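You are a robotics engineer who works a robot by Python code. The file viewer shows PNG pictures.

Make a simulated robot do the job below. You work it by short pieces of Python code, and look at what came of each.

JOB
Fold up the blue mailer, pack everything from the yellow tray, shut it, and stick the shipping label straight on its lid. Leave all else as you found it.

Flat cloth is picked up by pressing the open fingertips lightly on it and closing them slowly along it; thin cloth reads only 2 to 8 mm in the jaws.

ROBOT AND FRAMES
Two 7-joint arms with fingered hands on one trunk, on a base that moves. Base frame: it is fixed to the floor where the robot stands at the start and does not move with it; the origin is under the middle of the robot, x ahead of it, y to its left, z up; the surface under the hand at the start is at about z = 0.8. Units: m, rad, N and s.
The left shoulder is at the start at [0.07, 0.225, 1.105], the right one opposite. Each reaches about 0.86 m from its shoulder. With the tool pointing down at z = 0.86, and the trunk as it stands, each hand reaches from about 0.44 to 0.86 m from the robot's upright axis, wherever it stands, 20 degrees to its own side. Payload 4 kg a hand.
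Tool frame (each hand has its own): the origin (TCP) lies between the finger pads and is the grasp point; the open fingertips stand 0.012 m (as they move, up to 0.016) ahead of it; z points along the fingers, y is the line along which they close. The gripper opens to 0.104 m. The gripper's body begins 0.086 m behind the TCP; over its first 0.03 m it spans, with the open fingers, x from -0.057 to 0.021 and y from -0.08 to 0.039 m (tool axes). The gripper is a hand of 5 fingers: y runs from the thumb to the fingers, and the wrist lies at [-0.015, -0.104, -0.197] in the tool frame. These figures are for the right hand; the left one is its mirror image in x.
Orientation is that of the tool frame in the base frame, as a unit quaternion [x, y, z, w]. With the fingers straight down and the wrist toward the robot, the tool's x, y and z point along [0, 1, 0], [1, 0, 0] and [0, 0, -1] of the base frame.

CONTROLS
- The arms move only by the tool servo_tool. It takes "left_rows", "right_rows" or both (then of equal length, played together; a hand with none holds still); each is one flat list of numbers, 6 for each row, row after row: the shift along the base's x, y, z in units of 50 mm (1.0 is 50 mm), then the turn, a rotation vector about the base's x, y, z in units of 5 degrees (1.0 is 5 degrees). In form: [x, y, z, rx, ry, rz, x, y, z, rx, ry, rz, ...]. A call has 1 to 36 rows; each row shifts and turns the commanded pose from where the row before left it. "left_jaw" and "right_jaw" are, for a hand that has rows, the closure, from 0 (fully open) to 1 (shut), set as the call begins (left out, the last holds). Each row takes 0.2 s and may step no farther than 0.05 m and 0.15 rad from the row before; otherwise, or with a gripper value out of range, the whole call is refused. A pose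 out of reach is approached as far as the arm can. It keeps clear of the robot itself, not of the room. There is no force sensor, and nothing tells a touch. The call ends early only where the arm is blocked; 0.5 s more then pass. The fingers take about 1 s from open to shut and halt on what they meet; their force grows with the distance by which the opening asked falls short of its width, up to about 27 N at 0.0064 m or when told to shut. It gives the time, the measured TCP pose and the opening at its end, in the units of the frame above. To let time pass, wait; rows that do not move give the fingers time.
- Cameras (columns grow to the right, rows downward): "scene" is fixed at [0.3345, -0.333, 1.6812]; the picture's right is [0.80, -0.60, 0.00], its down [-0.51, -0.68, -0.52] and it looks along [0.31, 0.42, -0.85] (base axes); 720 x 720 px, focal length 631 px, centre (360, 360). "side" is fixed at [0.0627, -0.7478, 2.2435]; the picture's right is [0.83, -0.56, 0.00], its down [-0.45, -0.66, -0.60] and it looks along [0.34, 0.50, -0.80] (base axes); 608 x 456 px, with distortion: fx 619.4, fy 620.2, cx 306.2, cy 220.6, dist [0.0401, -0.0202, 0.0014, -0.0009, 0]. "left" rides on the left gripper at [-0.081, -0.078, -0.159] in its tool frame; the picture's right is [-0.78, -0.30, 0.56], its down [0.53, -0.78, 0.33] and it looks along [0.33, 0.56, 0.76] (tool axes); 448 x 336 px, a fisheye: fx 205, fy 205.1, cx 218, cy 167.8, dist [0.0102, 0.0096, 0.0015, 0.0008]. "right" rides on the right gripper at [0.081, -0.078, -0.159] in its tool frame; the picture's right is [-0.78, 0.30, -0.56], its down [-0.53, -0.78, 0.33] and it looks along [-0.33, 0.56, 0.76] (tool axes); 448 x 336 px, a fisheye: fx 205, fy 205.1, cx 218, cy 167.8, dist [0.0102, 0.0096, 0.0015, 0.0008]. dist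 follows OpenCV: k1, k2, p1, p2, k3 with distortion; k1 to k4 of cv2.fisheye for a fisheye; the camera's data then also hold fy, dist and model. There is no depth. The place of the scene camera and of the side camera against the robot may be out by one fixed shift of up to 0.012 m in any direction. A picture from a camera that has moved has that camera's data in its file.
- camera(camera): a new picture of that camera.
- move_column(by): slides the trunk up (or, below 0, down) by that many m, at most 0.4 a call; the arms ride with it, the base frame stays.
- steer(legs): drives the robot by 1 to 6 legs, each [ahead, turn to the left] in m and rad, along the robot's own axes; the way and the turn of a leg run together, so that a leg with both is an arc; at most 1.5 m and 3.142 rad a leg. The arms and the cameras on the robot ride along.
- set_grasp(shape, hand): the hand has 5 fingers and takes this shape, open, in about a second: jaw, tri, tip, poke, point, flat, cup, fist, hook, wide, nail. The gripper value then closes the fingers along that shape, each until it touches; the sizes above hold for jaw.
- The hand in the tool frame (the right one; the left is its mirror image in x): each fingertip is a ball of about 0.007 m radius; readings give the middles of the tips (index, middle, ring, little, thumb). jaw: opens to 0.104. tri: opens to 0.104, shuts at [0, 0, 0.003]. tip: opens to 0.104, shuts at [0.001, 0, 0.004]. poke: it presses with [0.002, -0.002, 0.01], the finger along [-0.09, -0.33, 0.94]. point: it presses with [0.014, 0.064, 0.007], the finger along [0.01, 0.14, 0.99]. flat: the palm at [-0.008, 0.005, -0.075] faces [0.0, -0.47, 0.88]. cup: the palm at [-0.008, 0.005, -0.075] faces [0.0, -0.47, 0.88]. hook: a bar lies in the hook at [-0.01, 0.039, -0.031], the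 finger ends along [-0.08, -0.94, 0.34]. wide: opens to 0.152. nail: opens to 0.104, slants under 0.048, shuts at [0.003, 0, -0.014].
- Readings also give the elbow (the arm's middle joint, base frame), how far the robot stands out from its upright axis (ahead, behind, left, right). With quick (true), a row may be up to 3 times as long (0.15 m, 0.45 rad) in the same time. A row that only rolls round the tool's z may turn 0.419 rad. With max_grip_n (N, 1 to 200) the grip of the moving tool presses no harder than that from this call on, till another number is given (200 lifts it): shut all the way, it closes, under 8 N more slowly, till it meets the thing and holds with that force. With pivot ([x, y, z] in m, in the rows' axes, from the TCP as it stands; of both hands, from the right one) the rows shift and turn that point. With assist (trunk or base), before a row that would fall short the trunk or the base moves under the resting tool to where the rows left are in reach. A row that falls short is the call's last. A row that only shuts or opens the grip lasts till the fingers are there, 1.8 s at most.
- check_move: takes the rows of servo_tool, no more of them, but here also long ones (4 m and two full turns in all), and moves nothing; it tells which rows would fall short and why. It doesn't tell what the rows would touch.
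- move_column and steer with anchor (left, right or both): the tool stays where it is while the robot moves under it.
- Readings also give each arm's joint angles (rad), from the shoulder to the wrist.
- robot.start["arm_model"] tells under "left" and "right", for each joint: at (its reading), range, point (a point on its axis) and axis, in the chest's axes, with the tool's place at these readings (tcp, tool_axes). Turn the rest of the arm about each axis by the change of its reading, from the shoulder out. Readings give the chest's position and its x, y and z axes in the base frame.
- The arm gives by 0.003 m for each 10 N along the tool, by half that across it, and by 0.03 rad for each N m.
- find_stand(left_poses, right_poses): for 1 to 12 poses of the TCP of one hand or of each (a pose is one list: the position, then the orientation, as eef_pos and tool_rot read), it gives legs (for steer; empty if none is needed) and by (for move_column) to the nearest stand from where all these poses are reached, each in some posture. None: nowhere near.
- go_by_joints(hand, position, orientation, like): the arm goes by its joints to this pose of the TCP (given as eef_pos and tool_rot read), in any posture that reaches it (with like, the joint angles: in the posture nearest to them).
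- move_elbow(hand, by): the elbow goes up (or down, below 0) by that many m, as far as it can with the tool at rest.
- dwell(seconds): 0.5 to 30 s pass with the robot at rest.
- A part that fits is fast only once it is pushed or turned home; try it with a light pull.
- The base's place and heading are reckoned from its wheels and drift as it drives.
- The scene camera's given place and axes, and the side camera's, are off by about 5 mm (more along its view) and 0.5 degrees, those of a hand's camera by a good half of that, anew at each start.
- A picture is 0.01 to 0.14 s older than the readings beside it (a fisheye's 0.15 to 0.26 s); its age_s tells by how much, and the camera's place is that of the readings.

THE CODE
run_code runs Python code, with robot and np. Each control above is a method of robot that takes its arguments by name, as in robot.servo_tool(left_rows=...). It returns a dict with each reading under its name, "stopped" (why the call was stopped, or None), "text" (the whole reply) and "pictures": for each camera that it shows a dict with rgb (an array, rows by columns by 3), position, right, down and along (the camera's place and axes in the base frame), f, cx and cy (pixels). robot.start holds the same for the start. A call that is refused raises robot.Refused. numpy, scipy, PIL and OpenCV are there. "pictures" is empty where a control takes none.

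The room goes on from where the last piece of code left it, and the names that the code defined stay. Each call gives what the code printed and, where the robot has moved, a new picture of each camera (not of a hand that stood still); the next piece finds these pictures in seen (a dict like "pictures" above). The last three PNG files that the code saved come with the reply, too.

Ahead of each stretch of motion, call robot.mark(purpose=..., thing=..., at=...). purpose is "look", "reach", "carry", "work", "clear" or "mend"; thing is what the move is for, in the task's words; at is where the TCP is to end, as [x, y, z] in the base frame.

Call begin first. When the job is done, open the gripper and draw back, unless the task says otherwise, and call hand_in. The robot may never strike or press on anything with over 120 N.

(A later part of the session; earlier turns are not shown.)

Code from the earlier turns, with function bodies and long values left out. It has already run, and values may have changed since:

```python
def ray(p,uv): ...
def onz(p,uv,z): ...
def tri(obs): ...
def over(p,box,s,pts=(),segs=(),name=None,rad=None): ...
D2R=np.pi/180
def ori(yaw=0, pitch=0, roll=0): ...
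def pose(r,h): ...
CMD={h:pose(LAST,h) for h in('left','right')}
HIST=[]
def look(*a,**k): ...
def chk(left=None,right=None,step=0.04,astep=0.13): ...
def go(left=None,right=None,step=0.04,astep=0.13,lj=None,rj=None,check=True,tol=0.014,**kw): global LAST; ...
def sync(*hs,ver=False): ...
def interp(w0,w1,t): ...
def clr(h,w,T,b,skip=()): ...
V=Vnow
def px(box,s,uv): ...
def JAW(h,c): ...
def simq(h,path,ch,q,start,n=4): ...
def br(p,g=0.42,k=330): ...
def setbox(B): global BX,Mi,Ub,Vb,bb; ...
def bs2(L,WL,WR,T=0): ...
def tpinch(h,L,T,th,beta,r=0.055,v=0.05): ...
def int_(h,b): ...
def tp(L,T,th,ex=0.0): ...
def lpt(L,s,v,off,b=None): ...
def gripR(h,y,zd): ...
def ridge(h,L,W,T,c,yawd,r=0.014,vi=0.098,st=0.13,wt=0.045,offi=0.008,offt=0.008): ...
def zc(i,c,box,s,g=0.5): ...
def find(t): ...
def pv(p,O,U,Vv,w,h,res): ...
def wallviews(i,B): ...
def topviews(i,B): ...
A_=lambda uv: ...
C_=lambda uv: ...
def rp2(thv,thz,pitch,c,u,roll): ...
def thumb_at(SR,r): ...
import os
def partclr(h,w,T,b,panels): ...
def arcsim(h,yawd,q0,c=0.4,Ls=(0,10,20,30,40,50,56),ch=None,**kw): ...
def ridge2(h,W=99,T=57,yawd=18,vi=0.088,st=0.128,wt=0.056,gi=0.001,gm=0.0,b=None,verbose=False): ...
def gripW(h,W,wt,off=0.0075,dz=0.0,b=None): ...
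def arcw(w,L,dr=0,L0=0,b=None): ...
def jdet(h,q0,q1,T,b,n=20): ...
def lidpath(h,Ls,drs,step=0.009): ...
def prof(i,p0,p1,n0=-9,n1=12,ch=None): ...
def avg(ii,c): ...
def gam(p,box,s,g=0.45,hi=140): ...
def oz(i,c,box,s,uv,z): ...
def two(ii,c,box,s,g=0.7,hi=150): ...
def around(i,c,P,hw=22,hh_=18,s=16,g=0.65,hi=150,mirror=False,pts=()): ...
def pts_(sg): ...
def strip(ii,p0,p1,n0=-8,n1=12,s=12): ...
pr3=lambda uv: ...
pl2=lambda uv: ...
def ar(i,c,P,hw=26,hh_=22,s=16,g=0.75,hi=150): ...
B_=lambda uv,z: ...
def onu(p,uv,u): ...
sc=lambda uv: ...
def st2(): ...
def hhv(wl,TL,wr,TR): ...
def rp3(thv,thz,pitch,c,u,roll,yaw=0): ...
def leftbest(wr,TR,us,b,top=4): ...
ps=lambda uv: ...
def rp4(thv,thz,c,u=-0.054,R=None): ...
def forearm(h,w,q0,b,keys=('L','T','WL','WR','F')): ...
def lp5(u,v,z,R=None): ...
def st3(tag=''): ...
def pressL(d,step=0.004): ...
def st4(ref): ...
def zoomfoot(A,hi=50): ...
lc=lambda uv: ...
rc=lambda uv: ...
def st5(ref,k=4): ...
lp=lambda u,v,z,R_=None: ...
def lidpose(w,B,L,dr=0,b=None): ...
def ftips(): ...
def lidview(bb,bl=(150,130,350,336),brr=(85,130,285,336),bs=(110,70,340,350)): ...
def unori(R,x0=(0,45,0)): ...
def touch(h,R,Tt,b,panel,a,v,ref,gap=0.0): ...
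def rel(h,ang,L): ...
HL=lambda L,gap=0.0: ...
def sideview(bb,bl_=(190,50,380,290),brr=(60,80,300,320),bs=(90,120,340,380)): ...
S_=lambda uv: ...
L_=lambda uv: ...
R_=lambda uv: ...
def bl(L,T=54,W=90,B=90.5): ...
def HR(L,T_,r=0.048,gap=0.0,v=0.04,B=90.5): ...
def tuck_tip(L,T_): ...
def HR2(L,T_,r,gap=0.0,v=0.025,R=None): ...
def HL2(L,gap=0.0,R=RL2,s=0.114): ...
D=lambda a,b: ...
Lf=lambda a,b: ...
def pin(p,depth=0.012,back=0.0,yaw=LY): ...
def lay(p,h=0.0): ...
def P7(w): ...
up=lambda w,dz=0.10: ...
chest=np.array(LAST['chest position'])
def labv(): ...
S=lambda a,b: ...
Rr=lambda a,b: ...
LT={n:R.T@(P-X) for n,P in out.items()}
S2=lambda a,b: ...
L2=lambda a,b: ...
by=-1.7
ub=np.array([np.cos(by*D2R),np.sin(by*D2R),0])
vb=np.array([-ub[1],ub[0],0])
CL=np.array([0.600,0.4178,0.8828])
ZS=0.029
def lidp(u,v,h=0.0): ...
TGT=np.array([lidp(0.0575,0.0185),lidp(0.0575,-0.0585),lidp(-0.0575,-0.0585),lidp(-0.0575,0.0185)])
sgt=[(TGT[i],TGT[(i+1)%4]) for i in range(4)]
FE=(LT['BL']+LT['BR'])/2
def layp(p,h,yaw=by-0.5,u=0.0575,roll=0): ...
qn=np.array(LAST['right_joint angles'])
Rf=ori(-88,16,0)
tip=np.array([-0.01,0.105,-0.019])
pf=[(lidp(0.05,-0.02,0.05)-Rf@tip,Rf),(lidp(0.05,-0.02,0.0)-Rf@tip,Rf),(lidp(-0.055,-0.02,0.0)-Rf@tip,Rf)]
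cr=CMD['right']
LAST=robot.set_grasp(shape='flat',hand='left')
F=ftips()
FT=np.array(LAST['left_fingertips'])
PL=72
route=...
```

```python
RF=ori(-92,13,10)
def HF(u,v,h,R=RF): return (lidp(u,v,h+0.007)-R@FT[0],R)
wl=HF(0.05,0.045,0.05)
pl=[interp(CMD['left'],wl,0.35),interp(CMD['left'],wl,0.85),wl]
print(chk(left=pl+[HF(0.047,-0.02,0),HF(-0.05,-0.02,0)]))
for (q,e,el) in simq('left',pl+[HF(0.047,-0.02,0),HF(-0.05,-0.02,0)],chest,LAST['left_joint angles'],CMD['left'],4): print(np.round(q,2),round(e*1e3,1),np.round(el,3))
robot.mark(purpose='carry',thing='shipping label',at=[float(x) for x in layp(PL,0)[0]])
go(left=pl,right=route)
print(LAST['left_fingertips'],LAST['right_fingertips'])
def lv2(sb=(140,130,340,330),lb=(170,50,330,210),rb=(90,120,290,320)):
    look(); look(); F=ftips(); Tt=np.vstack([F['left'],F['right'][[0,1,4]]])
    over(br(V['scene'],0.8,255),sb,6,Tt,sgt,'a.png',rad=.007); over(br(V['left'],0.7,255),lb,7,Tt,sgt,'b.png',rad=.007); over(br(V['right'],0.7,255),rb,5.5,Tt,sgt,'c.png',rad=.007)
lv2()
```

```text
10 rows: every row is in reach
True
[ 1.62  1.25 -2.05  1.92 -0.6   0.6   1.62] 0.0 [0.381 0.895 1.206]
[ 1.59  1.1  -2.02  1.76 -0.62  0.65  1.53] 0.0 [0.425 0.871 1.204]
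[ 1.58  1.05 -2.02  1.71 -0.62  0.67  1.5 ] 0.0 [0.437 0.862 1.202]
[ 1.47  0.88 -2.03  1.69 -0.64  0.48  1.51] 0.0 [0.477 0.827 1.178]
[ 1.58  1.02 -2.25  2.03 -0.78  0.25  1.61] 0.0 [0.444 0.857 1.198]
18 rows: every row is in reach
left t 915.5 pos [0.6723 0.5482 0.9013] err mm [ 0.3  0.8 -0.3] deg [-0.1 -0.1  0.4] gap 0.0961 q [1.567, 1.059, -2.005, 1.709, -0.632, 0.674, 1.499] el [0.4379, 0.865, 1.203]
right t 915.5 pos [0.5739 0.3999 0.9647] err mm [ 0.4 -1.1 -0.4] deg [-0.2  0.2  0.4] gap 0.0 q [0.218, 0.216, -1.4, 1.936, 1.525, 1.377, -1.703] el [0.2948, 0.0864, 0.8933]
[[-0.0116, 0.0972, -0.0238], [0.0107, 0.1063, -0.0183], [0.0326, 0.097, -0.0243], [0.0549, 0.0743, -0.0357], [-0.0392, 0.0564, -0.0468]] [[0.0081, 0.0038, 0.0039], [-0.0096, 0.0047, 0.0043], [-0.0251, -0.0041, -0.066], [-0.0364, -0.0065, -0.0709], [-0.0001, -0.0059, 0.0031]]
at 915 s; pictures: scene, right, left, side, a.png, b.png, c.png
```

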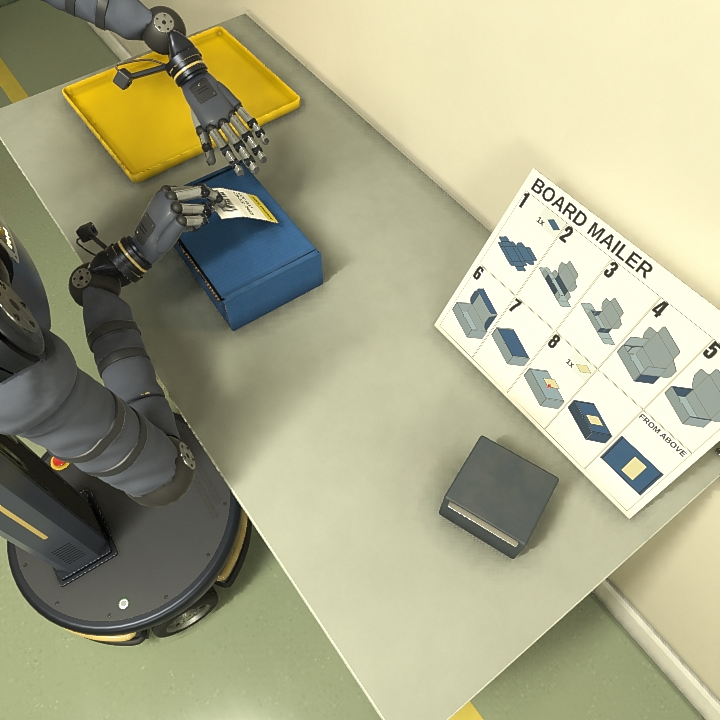

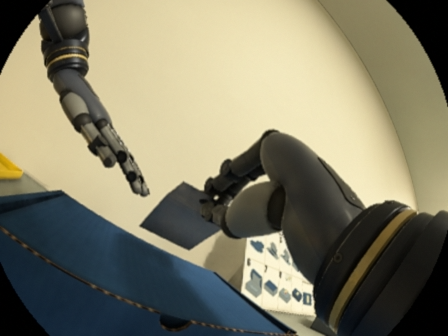

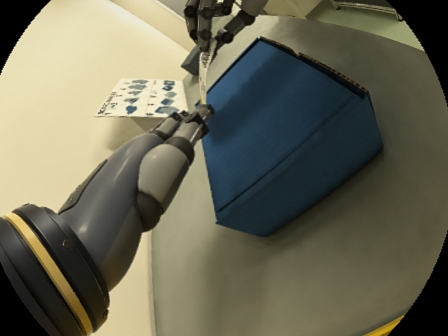

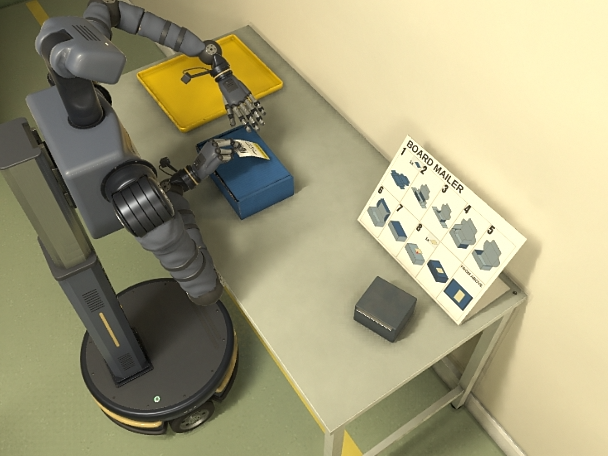

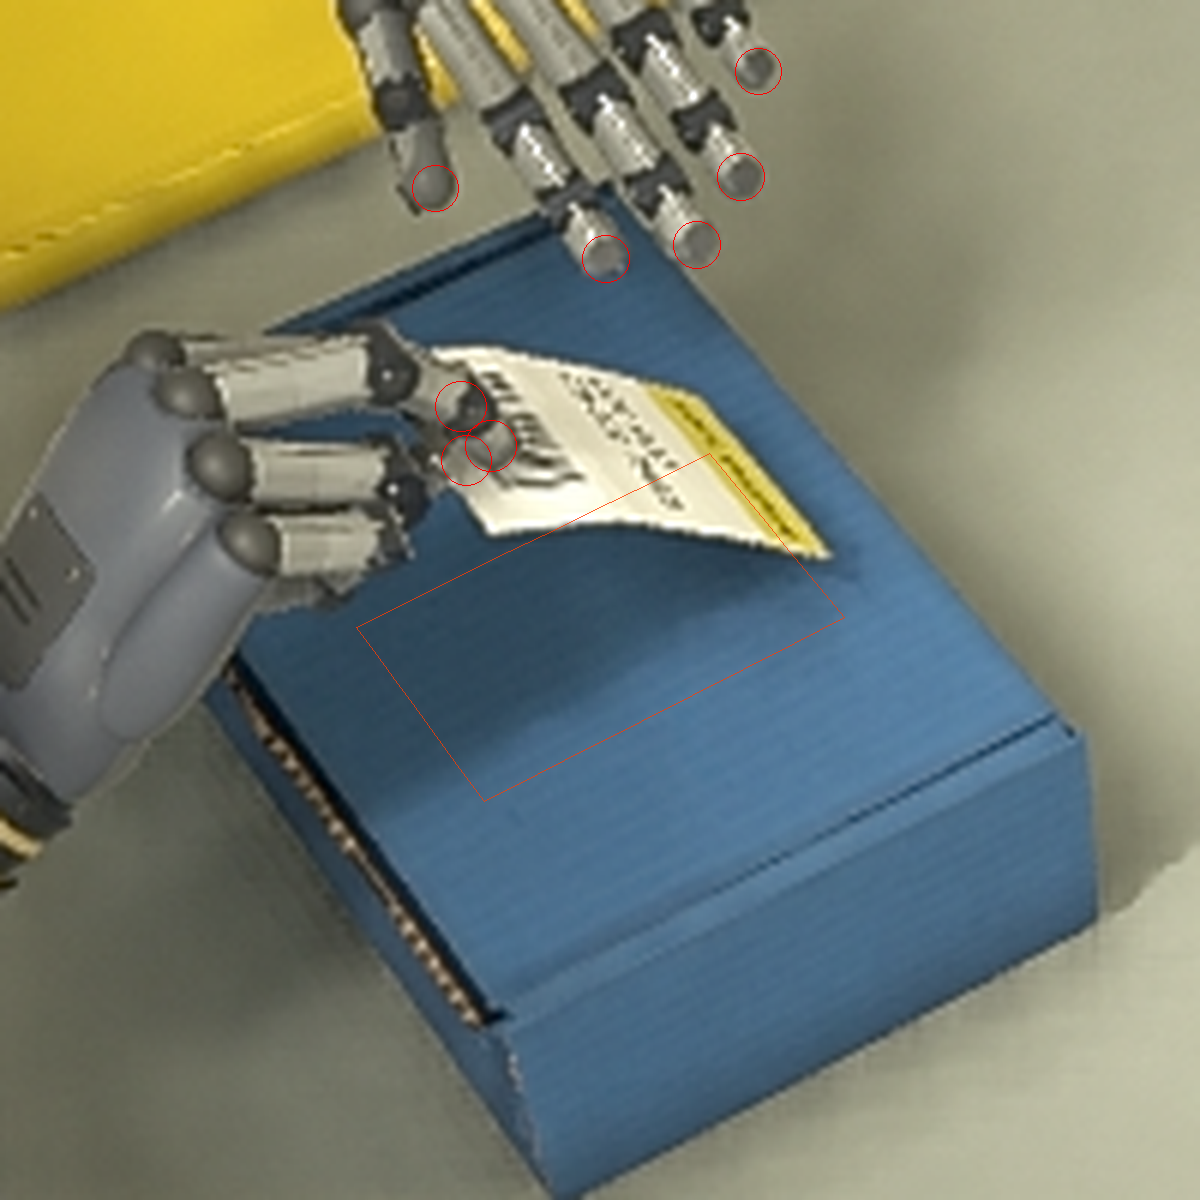

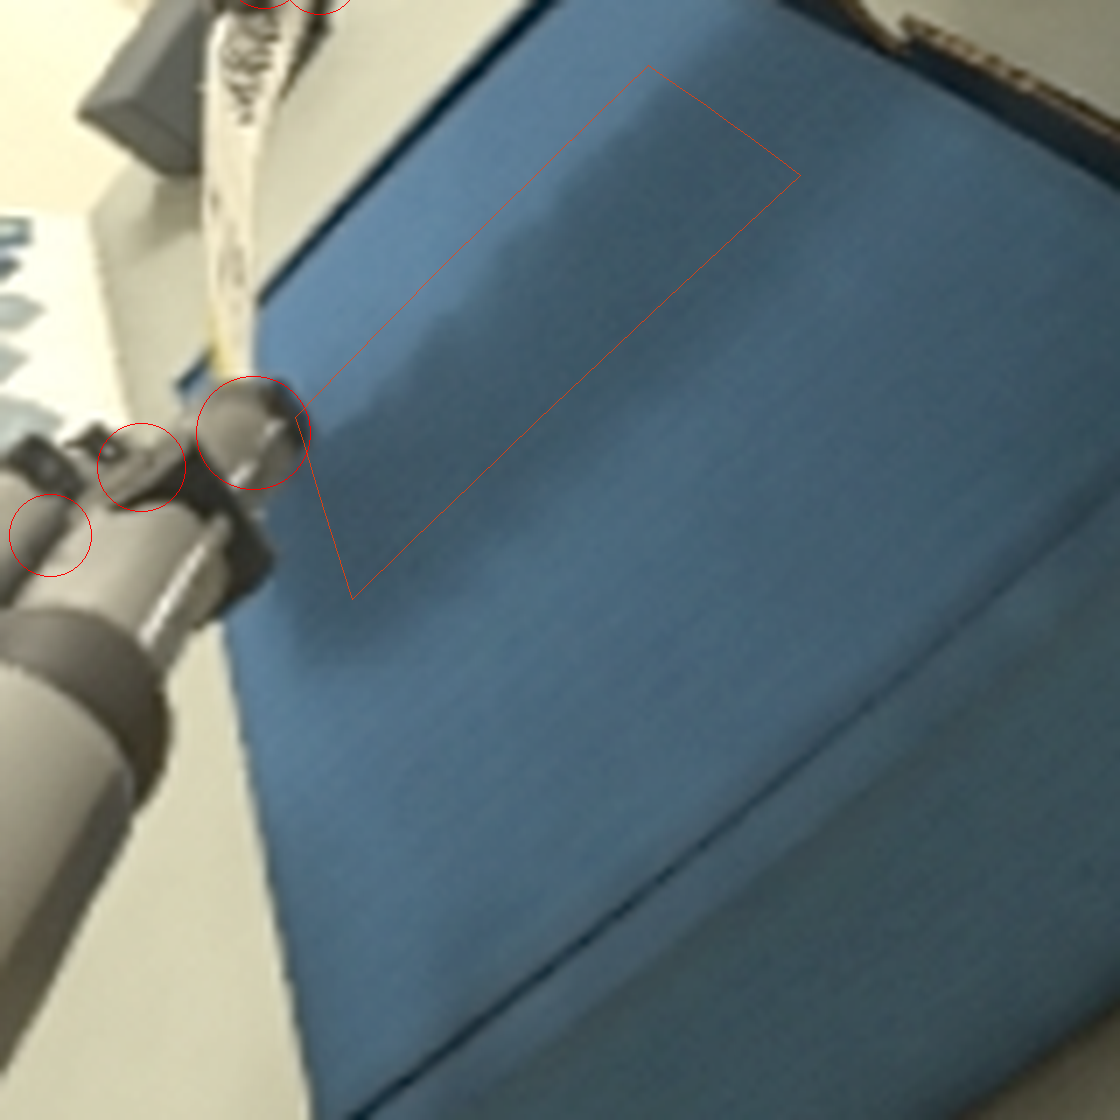

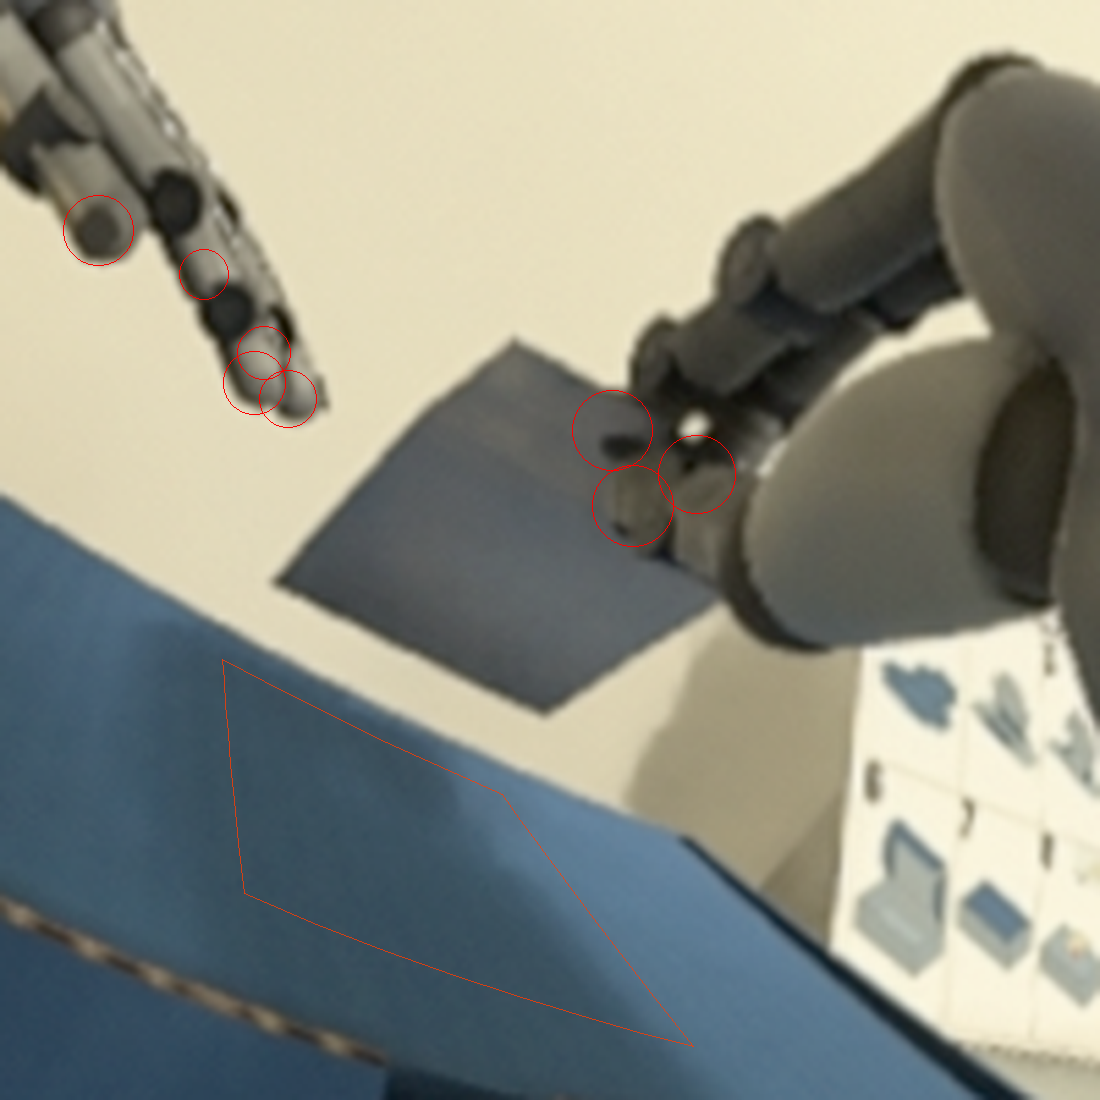

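```python
n0=len(HIST)
for i in range(3): look()
I3=list(range(n0-1,n0+3)); Ps3=avg(I3,'scene'); Pr3=avg(I3,'right'); Pd3=avg(I3,'side')
S=lambda a,b:px((140,130),6,(a,b)); Rr=lambda a,b:px((90,120),5.5,(a,b))
out={}
for n,a,b in (('BL',S(696,392),Rr(271,581)),('BR',S(834,559),Rr(545,717))):
    P,e=tri([(Ps3,a),(Pr3,b)]); out[n]=P; print(n,np.round(P,4),np.round(e,1).tolist(),'uvh',np.round([(P-CL)@ub,(P-CL)@vb,P[2]-lidp((P-CL)@ub,0)[2]],4))
d=out['BL']-out['BR']; print('edge len',np.linalg.norm(d),'yaw',np.degrees(np.arctan2(d[1],d[0]))-90,'roll',np.degrees(np.arcsin(d[2]/np.linalg.norm(d))))
z=(out['BL'][2]+out['BR'][2])/2
d=onz(Ps3,S(696,392),z)-onz(Ps3,S(834,559),z); print('scene level: yaw',np.degrees(np.arctan2(d[1],d[0]))-90,np.linalg.norm(d))
# near corners: intersect rays with planes v=const
def on_v(p,uv,v):
    d=ray(p,uv); t=(v-(p['position']-CL)@vb)/(d@vb); P=p['position']+t*d; return np.round([(P-CL)@ub,v,P[2]-CL[2]],4)
print('FR scene',[on_v(Ps3,S(490,537),v) for v in (-0.0565,-0.0585,-0.0605)])
print('FL right',[on_v(Pr3,Rr(515,338),v) for v in (0.0205,0.0185,0.0165)])
X,R=pose(LAST,'right'); print('pinch',np.round([(X-CL)@ub,(X-CL)@vb,X[2]-CL[2]],4),unori(R))
gam(Ps3,(200,175,290,235),18,0.9,255).save('a.png'); gam(Pr3,(130,170,240,260),12,0.7,255).save('b.png'); os.remove('c.png')
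```

```text
BL [0.6574 0.4344 0.9075] [[0.2, 0.7], [-0.2, -1.0]] uvh [0.0569 0.0183 0.023 ]
BR [0.6553 0.358  0.9075] [[0.0, 0.2], [-0.1, -0.2]] uvh [ 0.0571 -0.0581  0.0231]
edge len 0.07646587073841392 yaw -1.5600651906884906 roll -0.021195502936164887
scene level: yaw -1.8848173370438985 0.0778293732709064
FR scene [array([-0.0368, -0.0565,  0.0867]), array([-0.0374, -0.0585,  0.0888]), array([-0.0381, -0.0605,  0.0909])]
FL right [array([-0.048 ,  0.0205,  0.0855]), array([-0.0397,  0.0185,  0.0868]), array([-0.0313,  0.0165,  0.0882])]
pinch [-0.0256 -0.0187  0.0819] [-1.8 71.8 -0.2]
at 915 s; pictures: a.png, b.png
```

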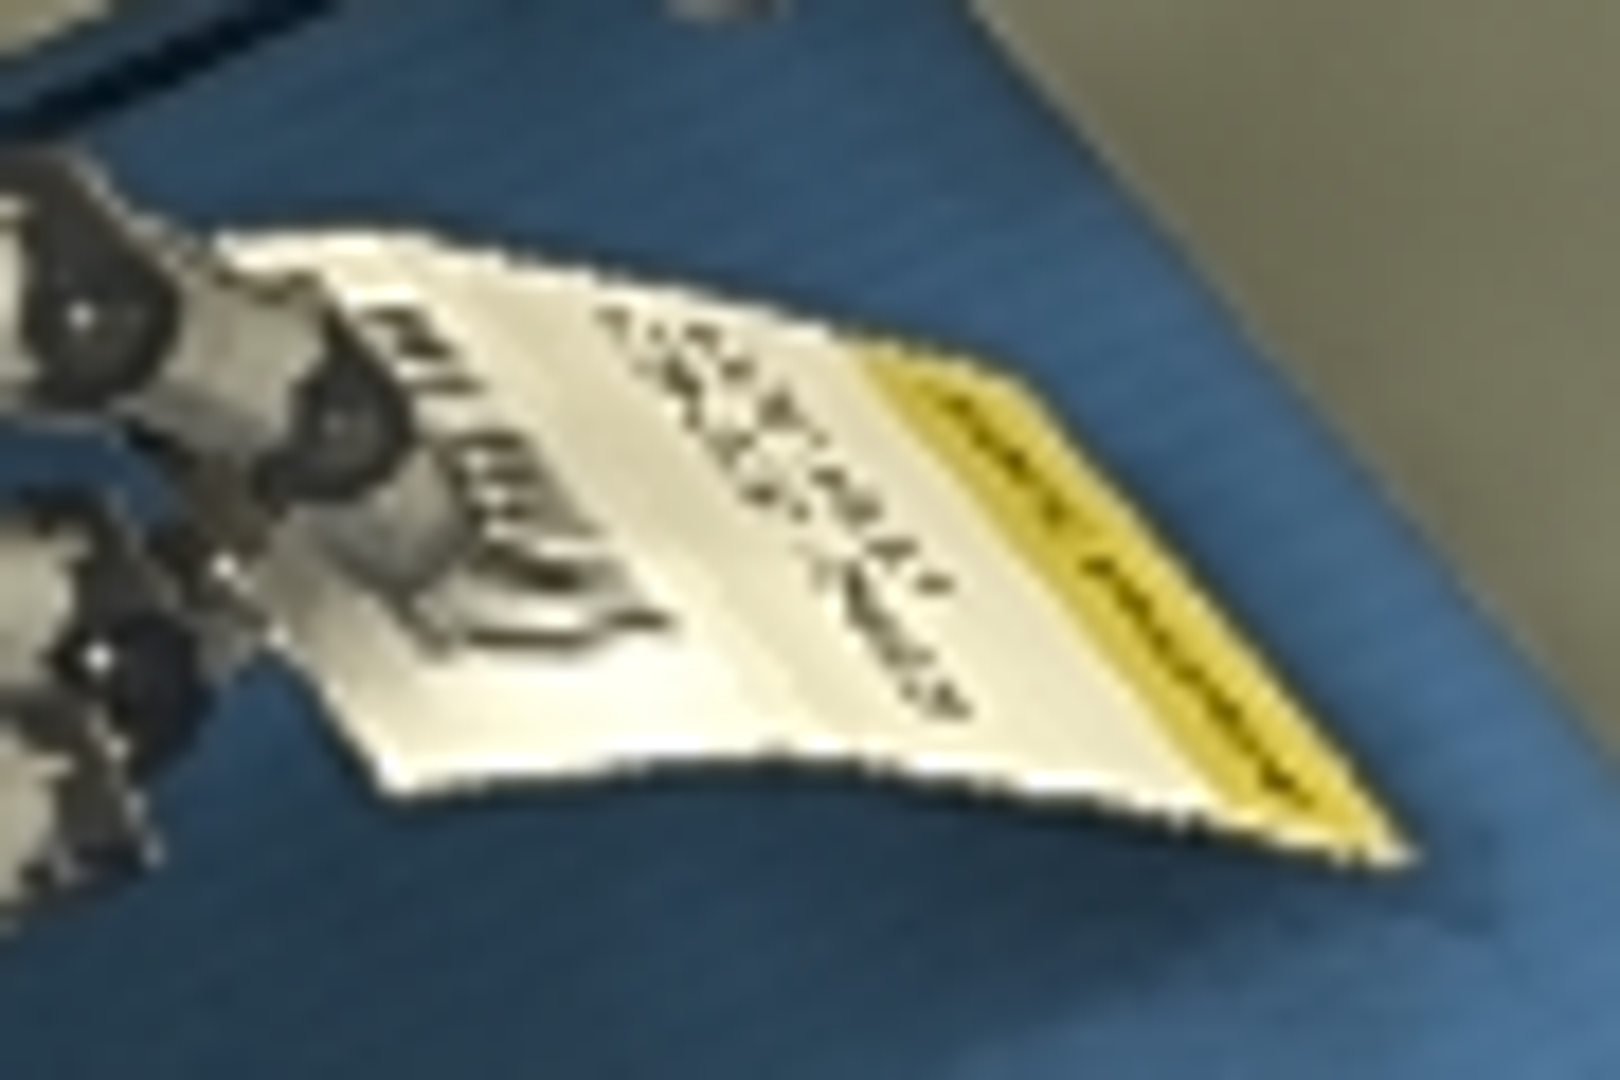

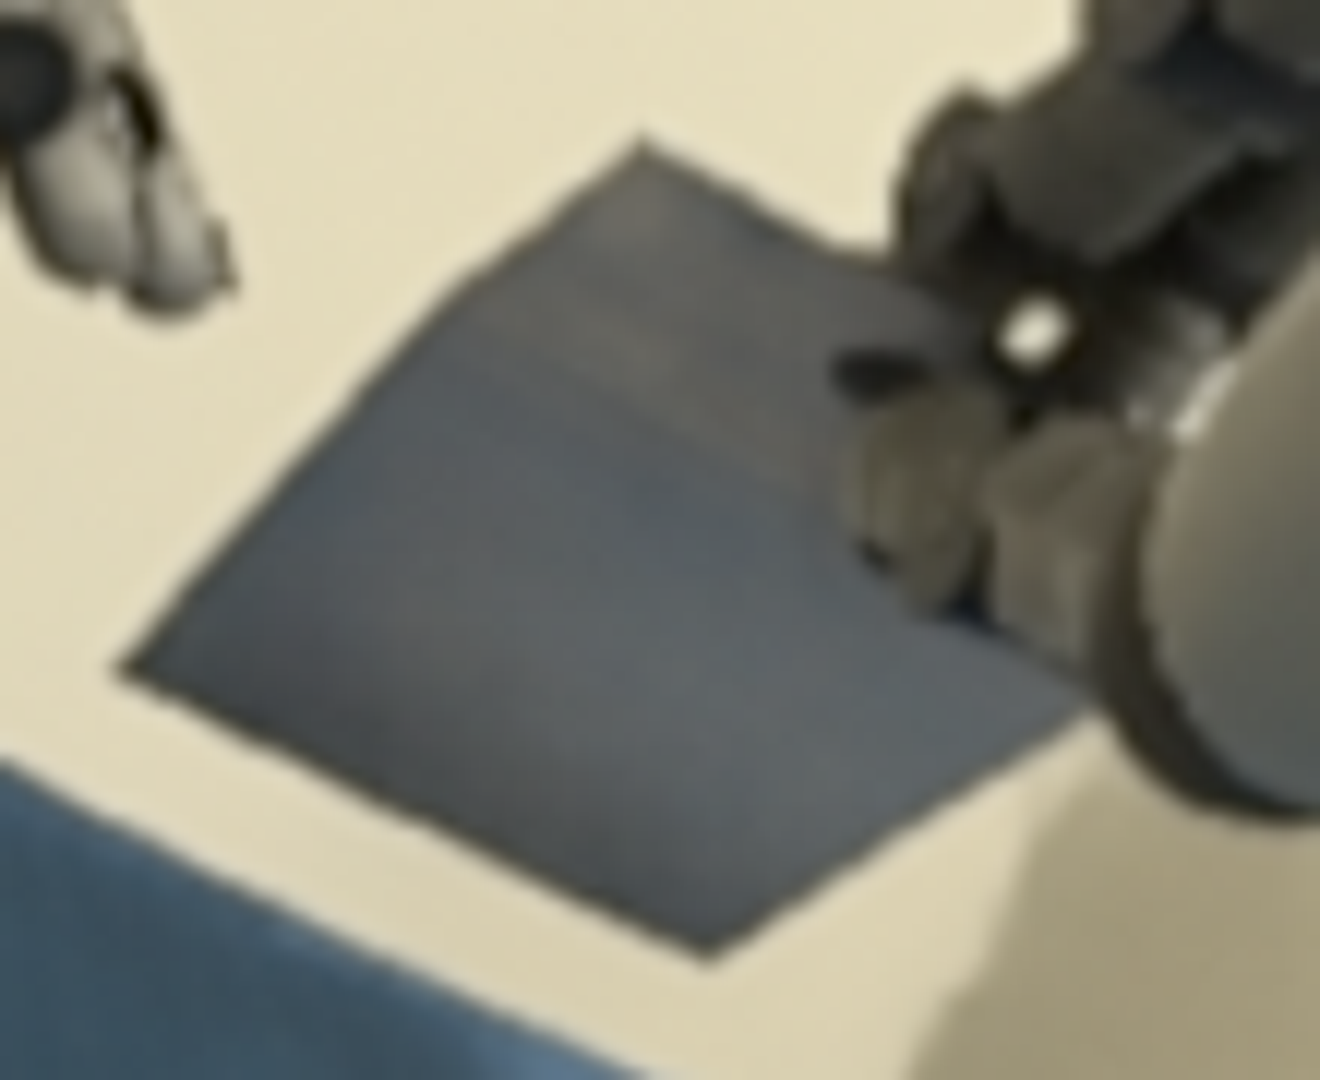

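```python
X,R=CMD['right']; BL_=bl(91.2,88)
w1=(X+[0,0,-0.023],R); w2=(w1[0]-ub*0.0055+[0,0,-0.009],R); w3=(w1[0]-ub*0.010+[0,0,-0.018],R)
for c in (1.0,0.8):
    print(c,partclr('right',w3,JAW('right',c),BL_,['L','F','SR']),clr('right',w3,JAW('right',c),BL_)['table'])
robot.mark(purpose='carry',thing='shipping label',at=[float(x) for x in w3[0]])
go(right=[(*w1,0.006),(*w2,0.005),(*w3,0.005)])
lv2()
```

```text
1.0 {'L': {np.str_('th'): 16}, 'F': {np.str_('th'): 12}, 'SR': {}} (np.float64(0.05280700598402988), 'wrist', '')
0.8 {'L': {np.str_('th'): 12, np.str_('tht'): 15}, 'F': {np.str_('th'): 8}, 'SR': {}} (np.float64(0.05280700598402988), 'wrist', '')
10 rows: every row is in reach
right t 917.8 pos [0.5628 0.4007 0.9233] err mm [-0.7 -0.6 -0.8] deg [-0.2  0.2  0.4] gap 0.0 q [0.192, 0.225, -1.438, 1.822, 1.468, 1.421, -1.578] el [0.286, 0.0872, 0.8888]
at 918 s; pictures: scene, right, side, a.png, b.png, c.png
```

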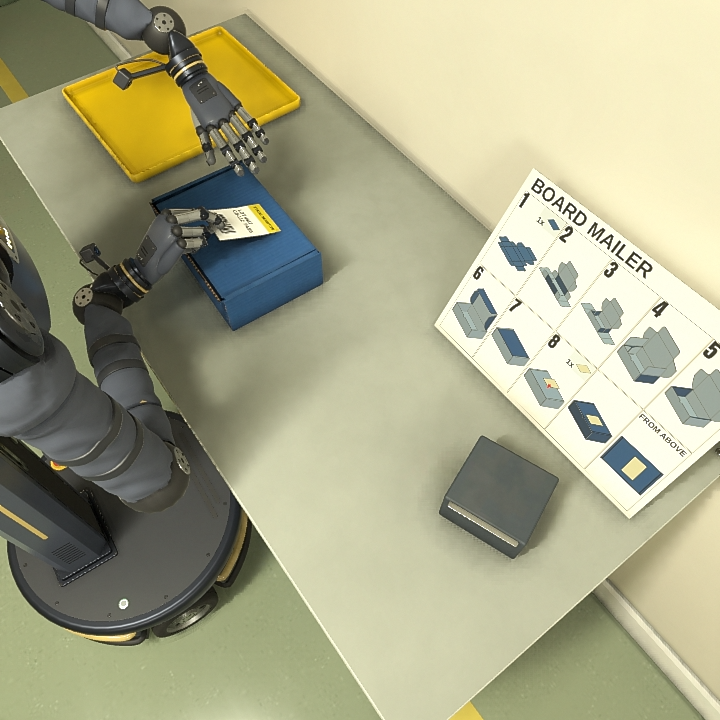

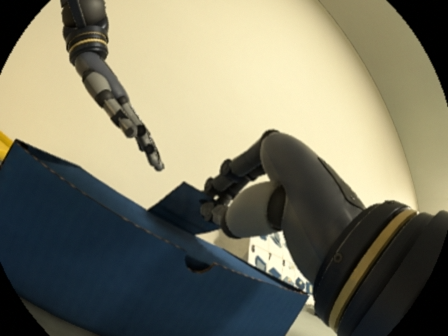

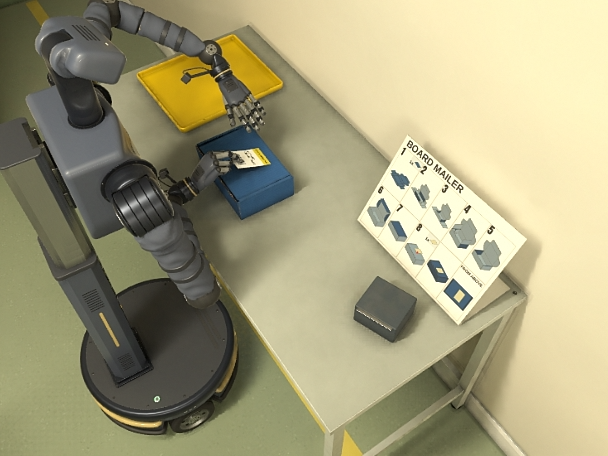

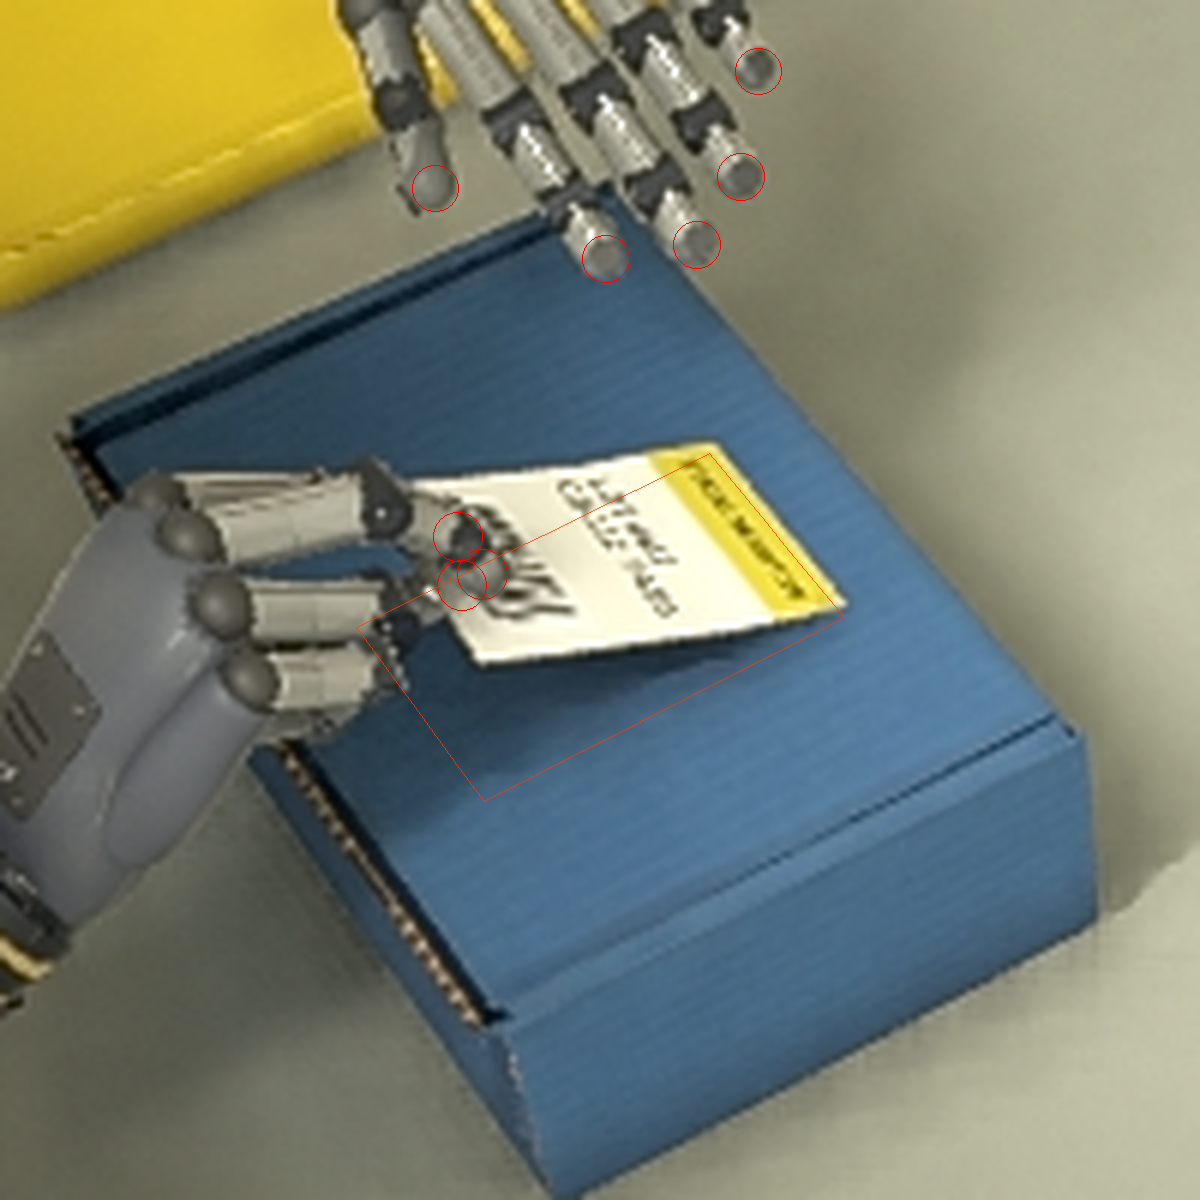

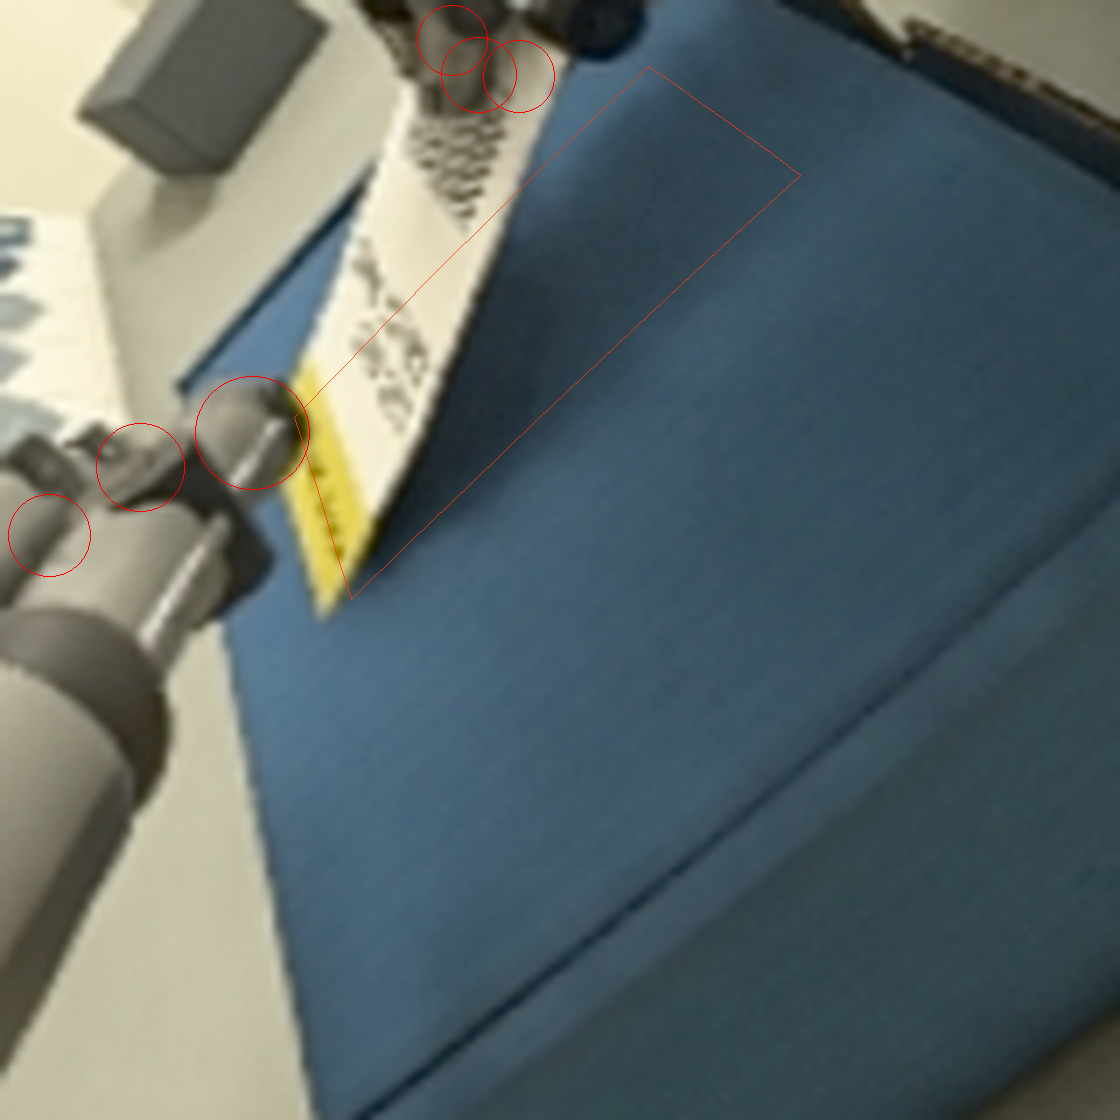

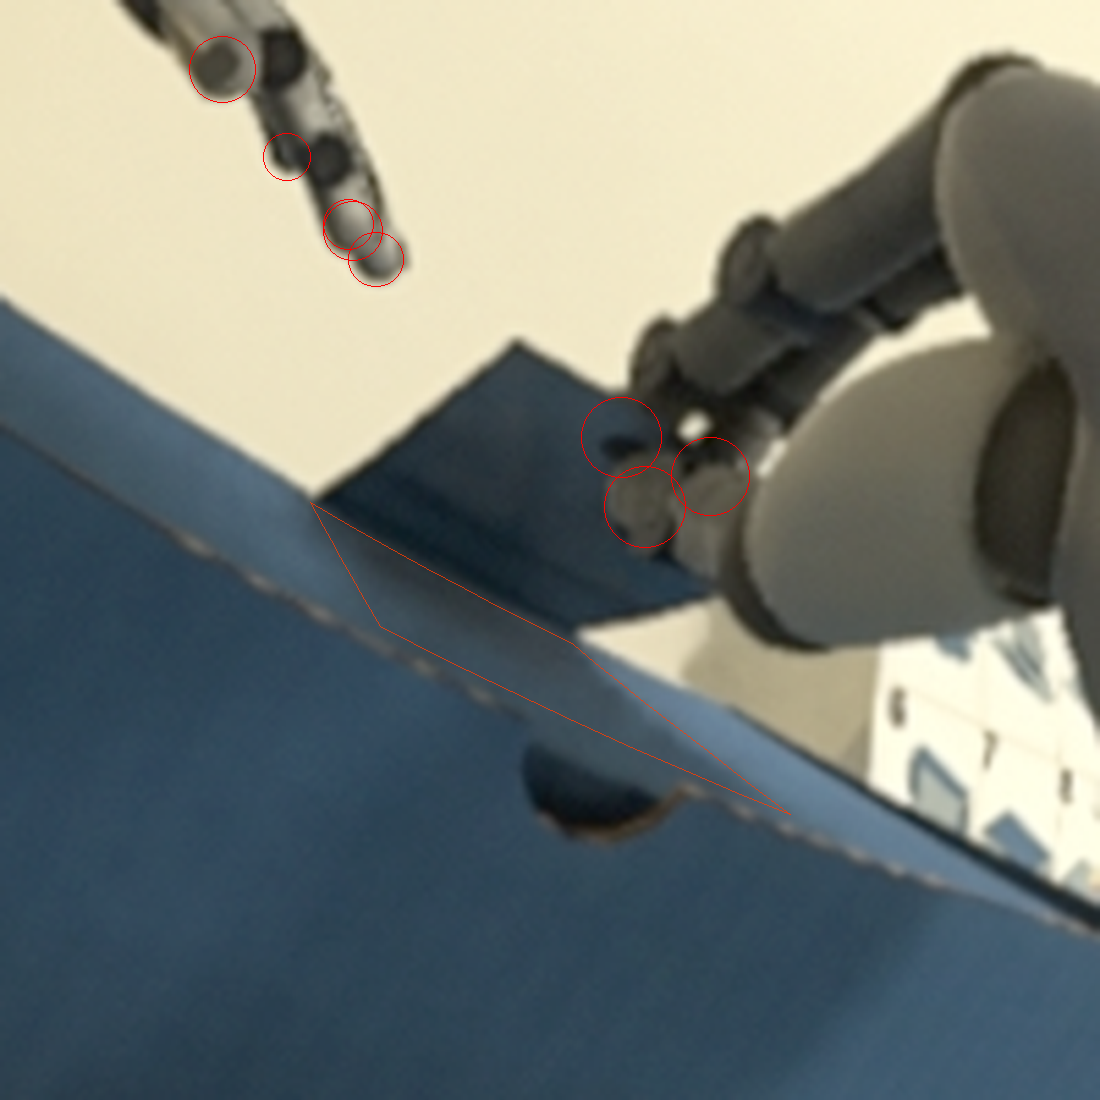

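```python
FT=np.array(LAST['left_fingertips']); RF=ori(-92,13,9)
def HF(u,v,h,R=None):
    R=RF if R is None else R
    return (lidp(u,v,h+0.007)-R@FT[0],R)
d=(FT-FT[0])@RF.T; print(np.round(d[:,2]-ZS*d[:,0],4),np.round(d[:,:2],3).tolist())
pl=[(*HF(0.049,-0.006,0.026),0.02),(*HF(0.048,-0.012,0.010),0.008),(*HF(0.048,-0.012,-0.004),0.004)]
robot.mark(purpose='work',thing='shipping label (press its far end on the lid)',at=[float(x) for x in pl[-1][0]])
go(left=pl)
lv2(); print(LAST['left_fingertips']); Tl=ftips()['left']; print(np.round([[(t-CL)@ub,(t-CL)@vb,t[2]-lidp((t-CL)@ub,0)[2]] for t in Tl],4))
```

```text
[ 0.     -0.0004  0.0061  0.0149  0.0096] [[0.0, 0.0], [0.022, -0.011], [0.044, -0.001], [0.066, 0.023], [-0.028, 0.046]]
10 rows: every row is in reach
left t 920.3 pos [0.6705 0.4928 0.8454] err mm [ 1.3 -0.2  0.9] deg [-0.7 -0.2 -0. ] gap 0.0001 q [1.417, 0.906, -1.981, 1.651, -0.62, 0.531, 1.475] el [0.4729, 0.8284, 1.1699]
[[-0.0116, 0.0981, -0.0272], [0.0108, 0.1076, -0.0206], [0.0326, 0.097, -0.0243], [0.0549, 0.0743, -0.0357], [-0.0392, 0.0564, -0.0468]]
[[ 0.0474 -0.0114  0.0058]
 [ 0.0707 -0.0217  0.0042]
 [ 0.0924 -0.0111  0.0085]
 [ 0.1127  0.0125  0.0179]
 [ 0.018   0.0327  0.0127]]
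at 920 s; pictures: scene, left, side, a.png, b.png, c.png
```

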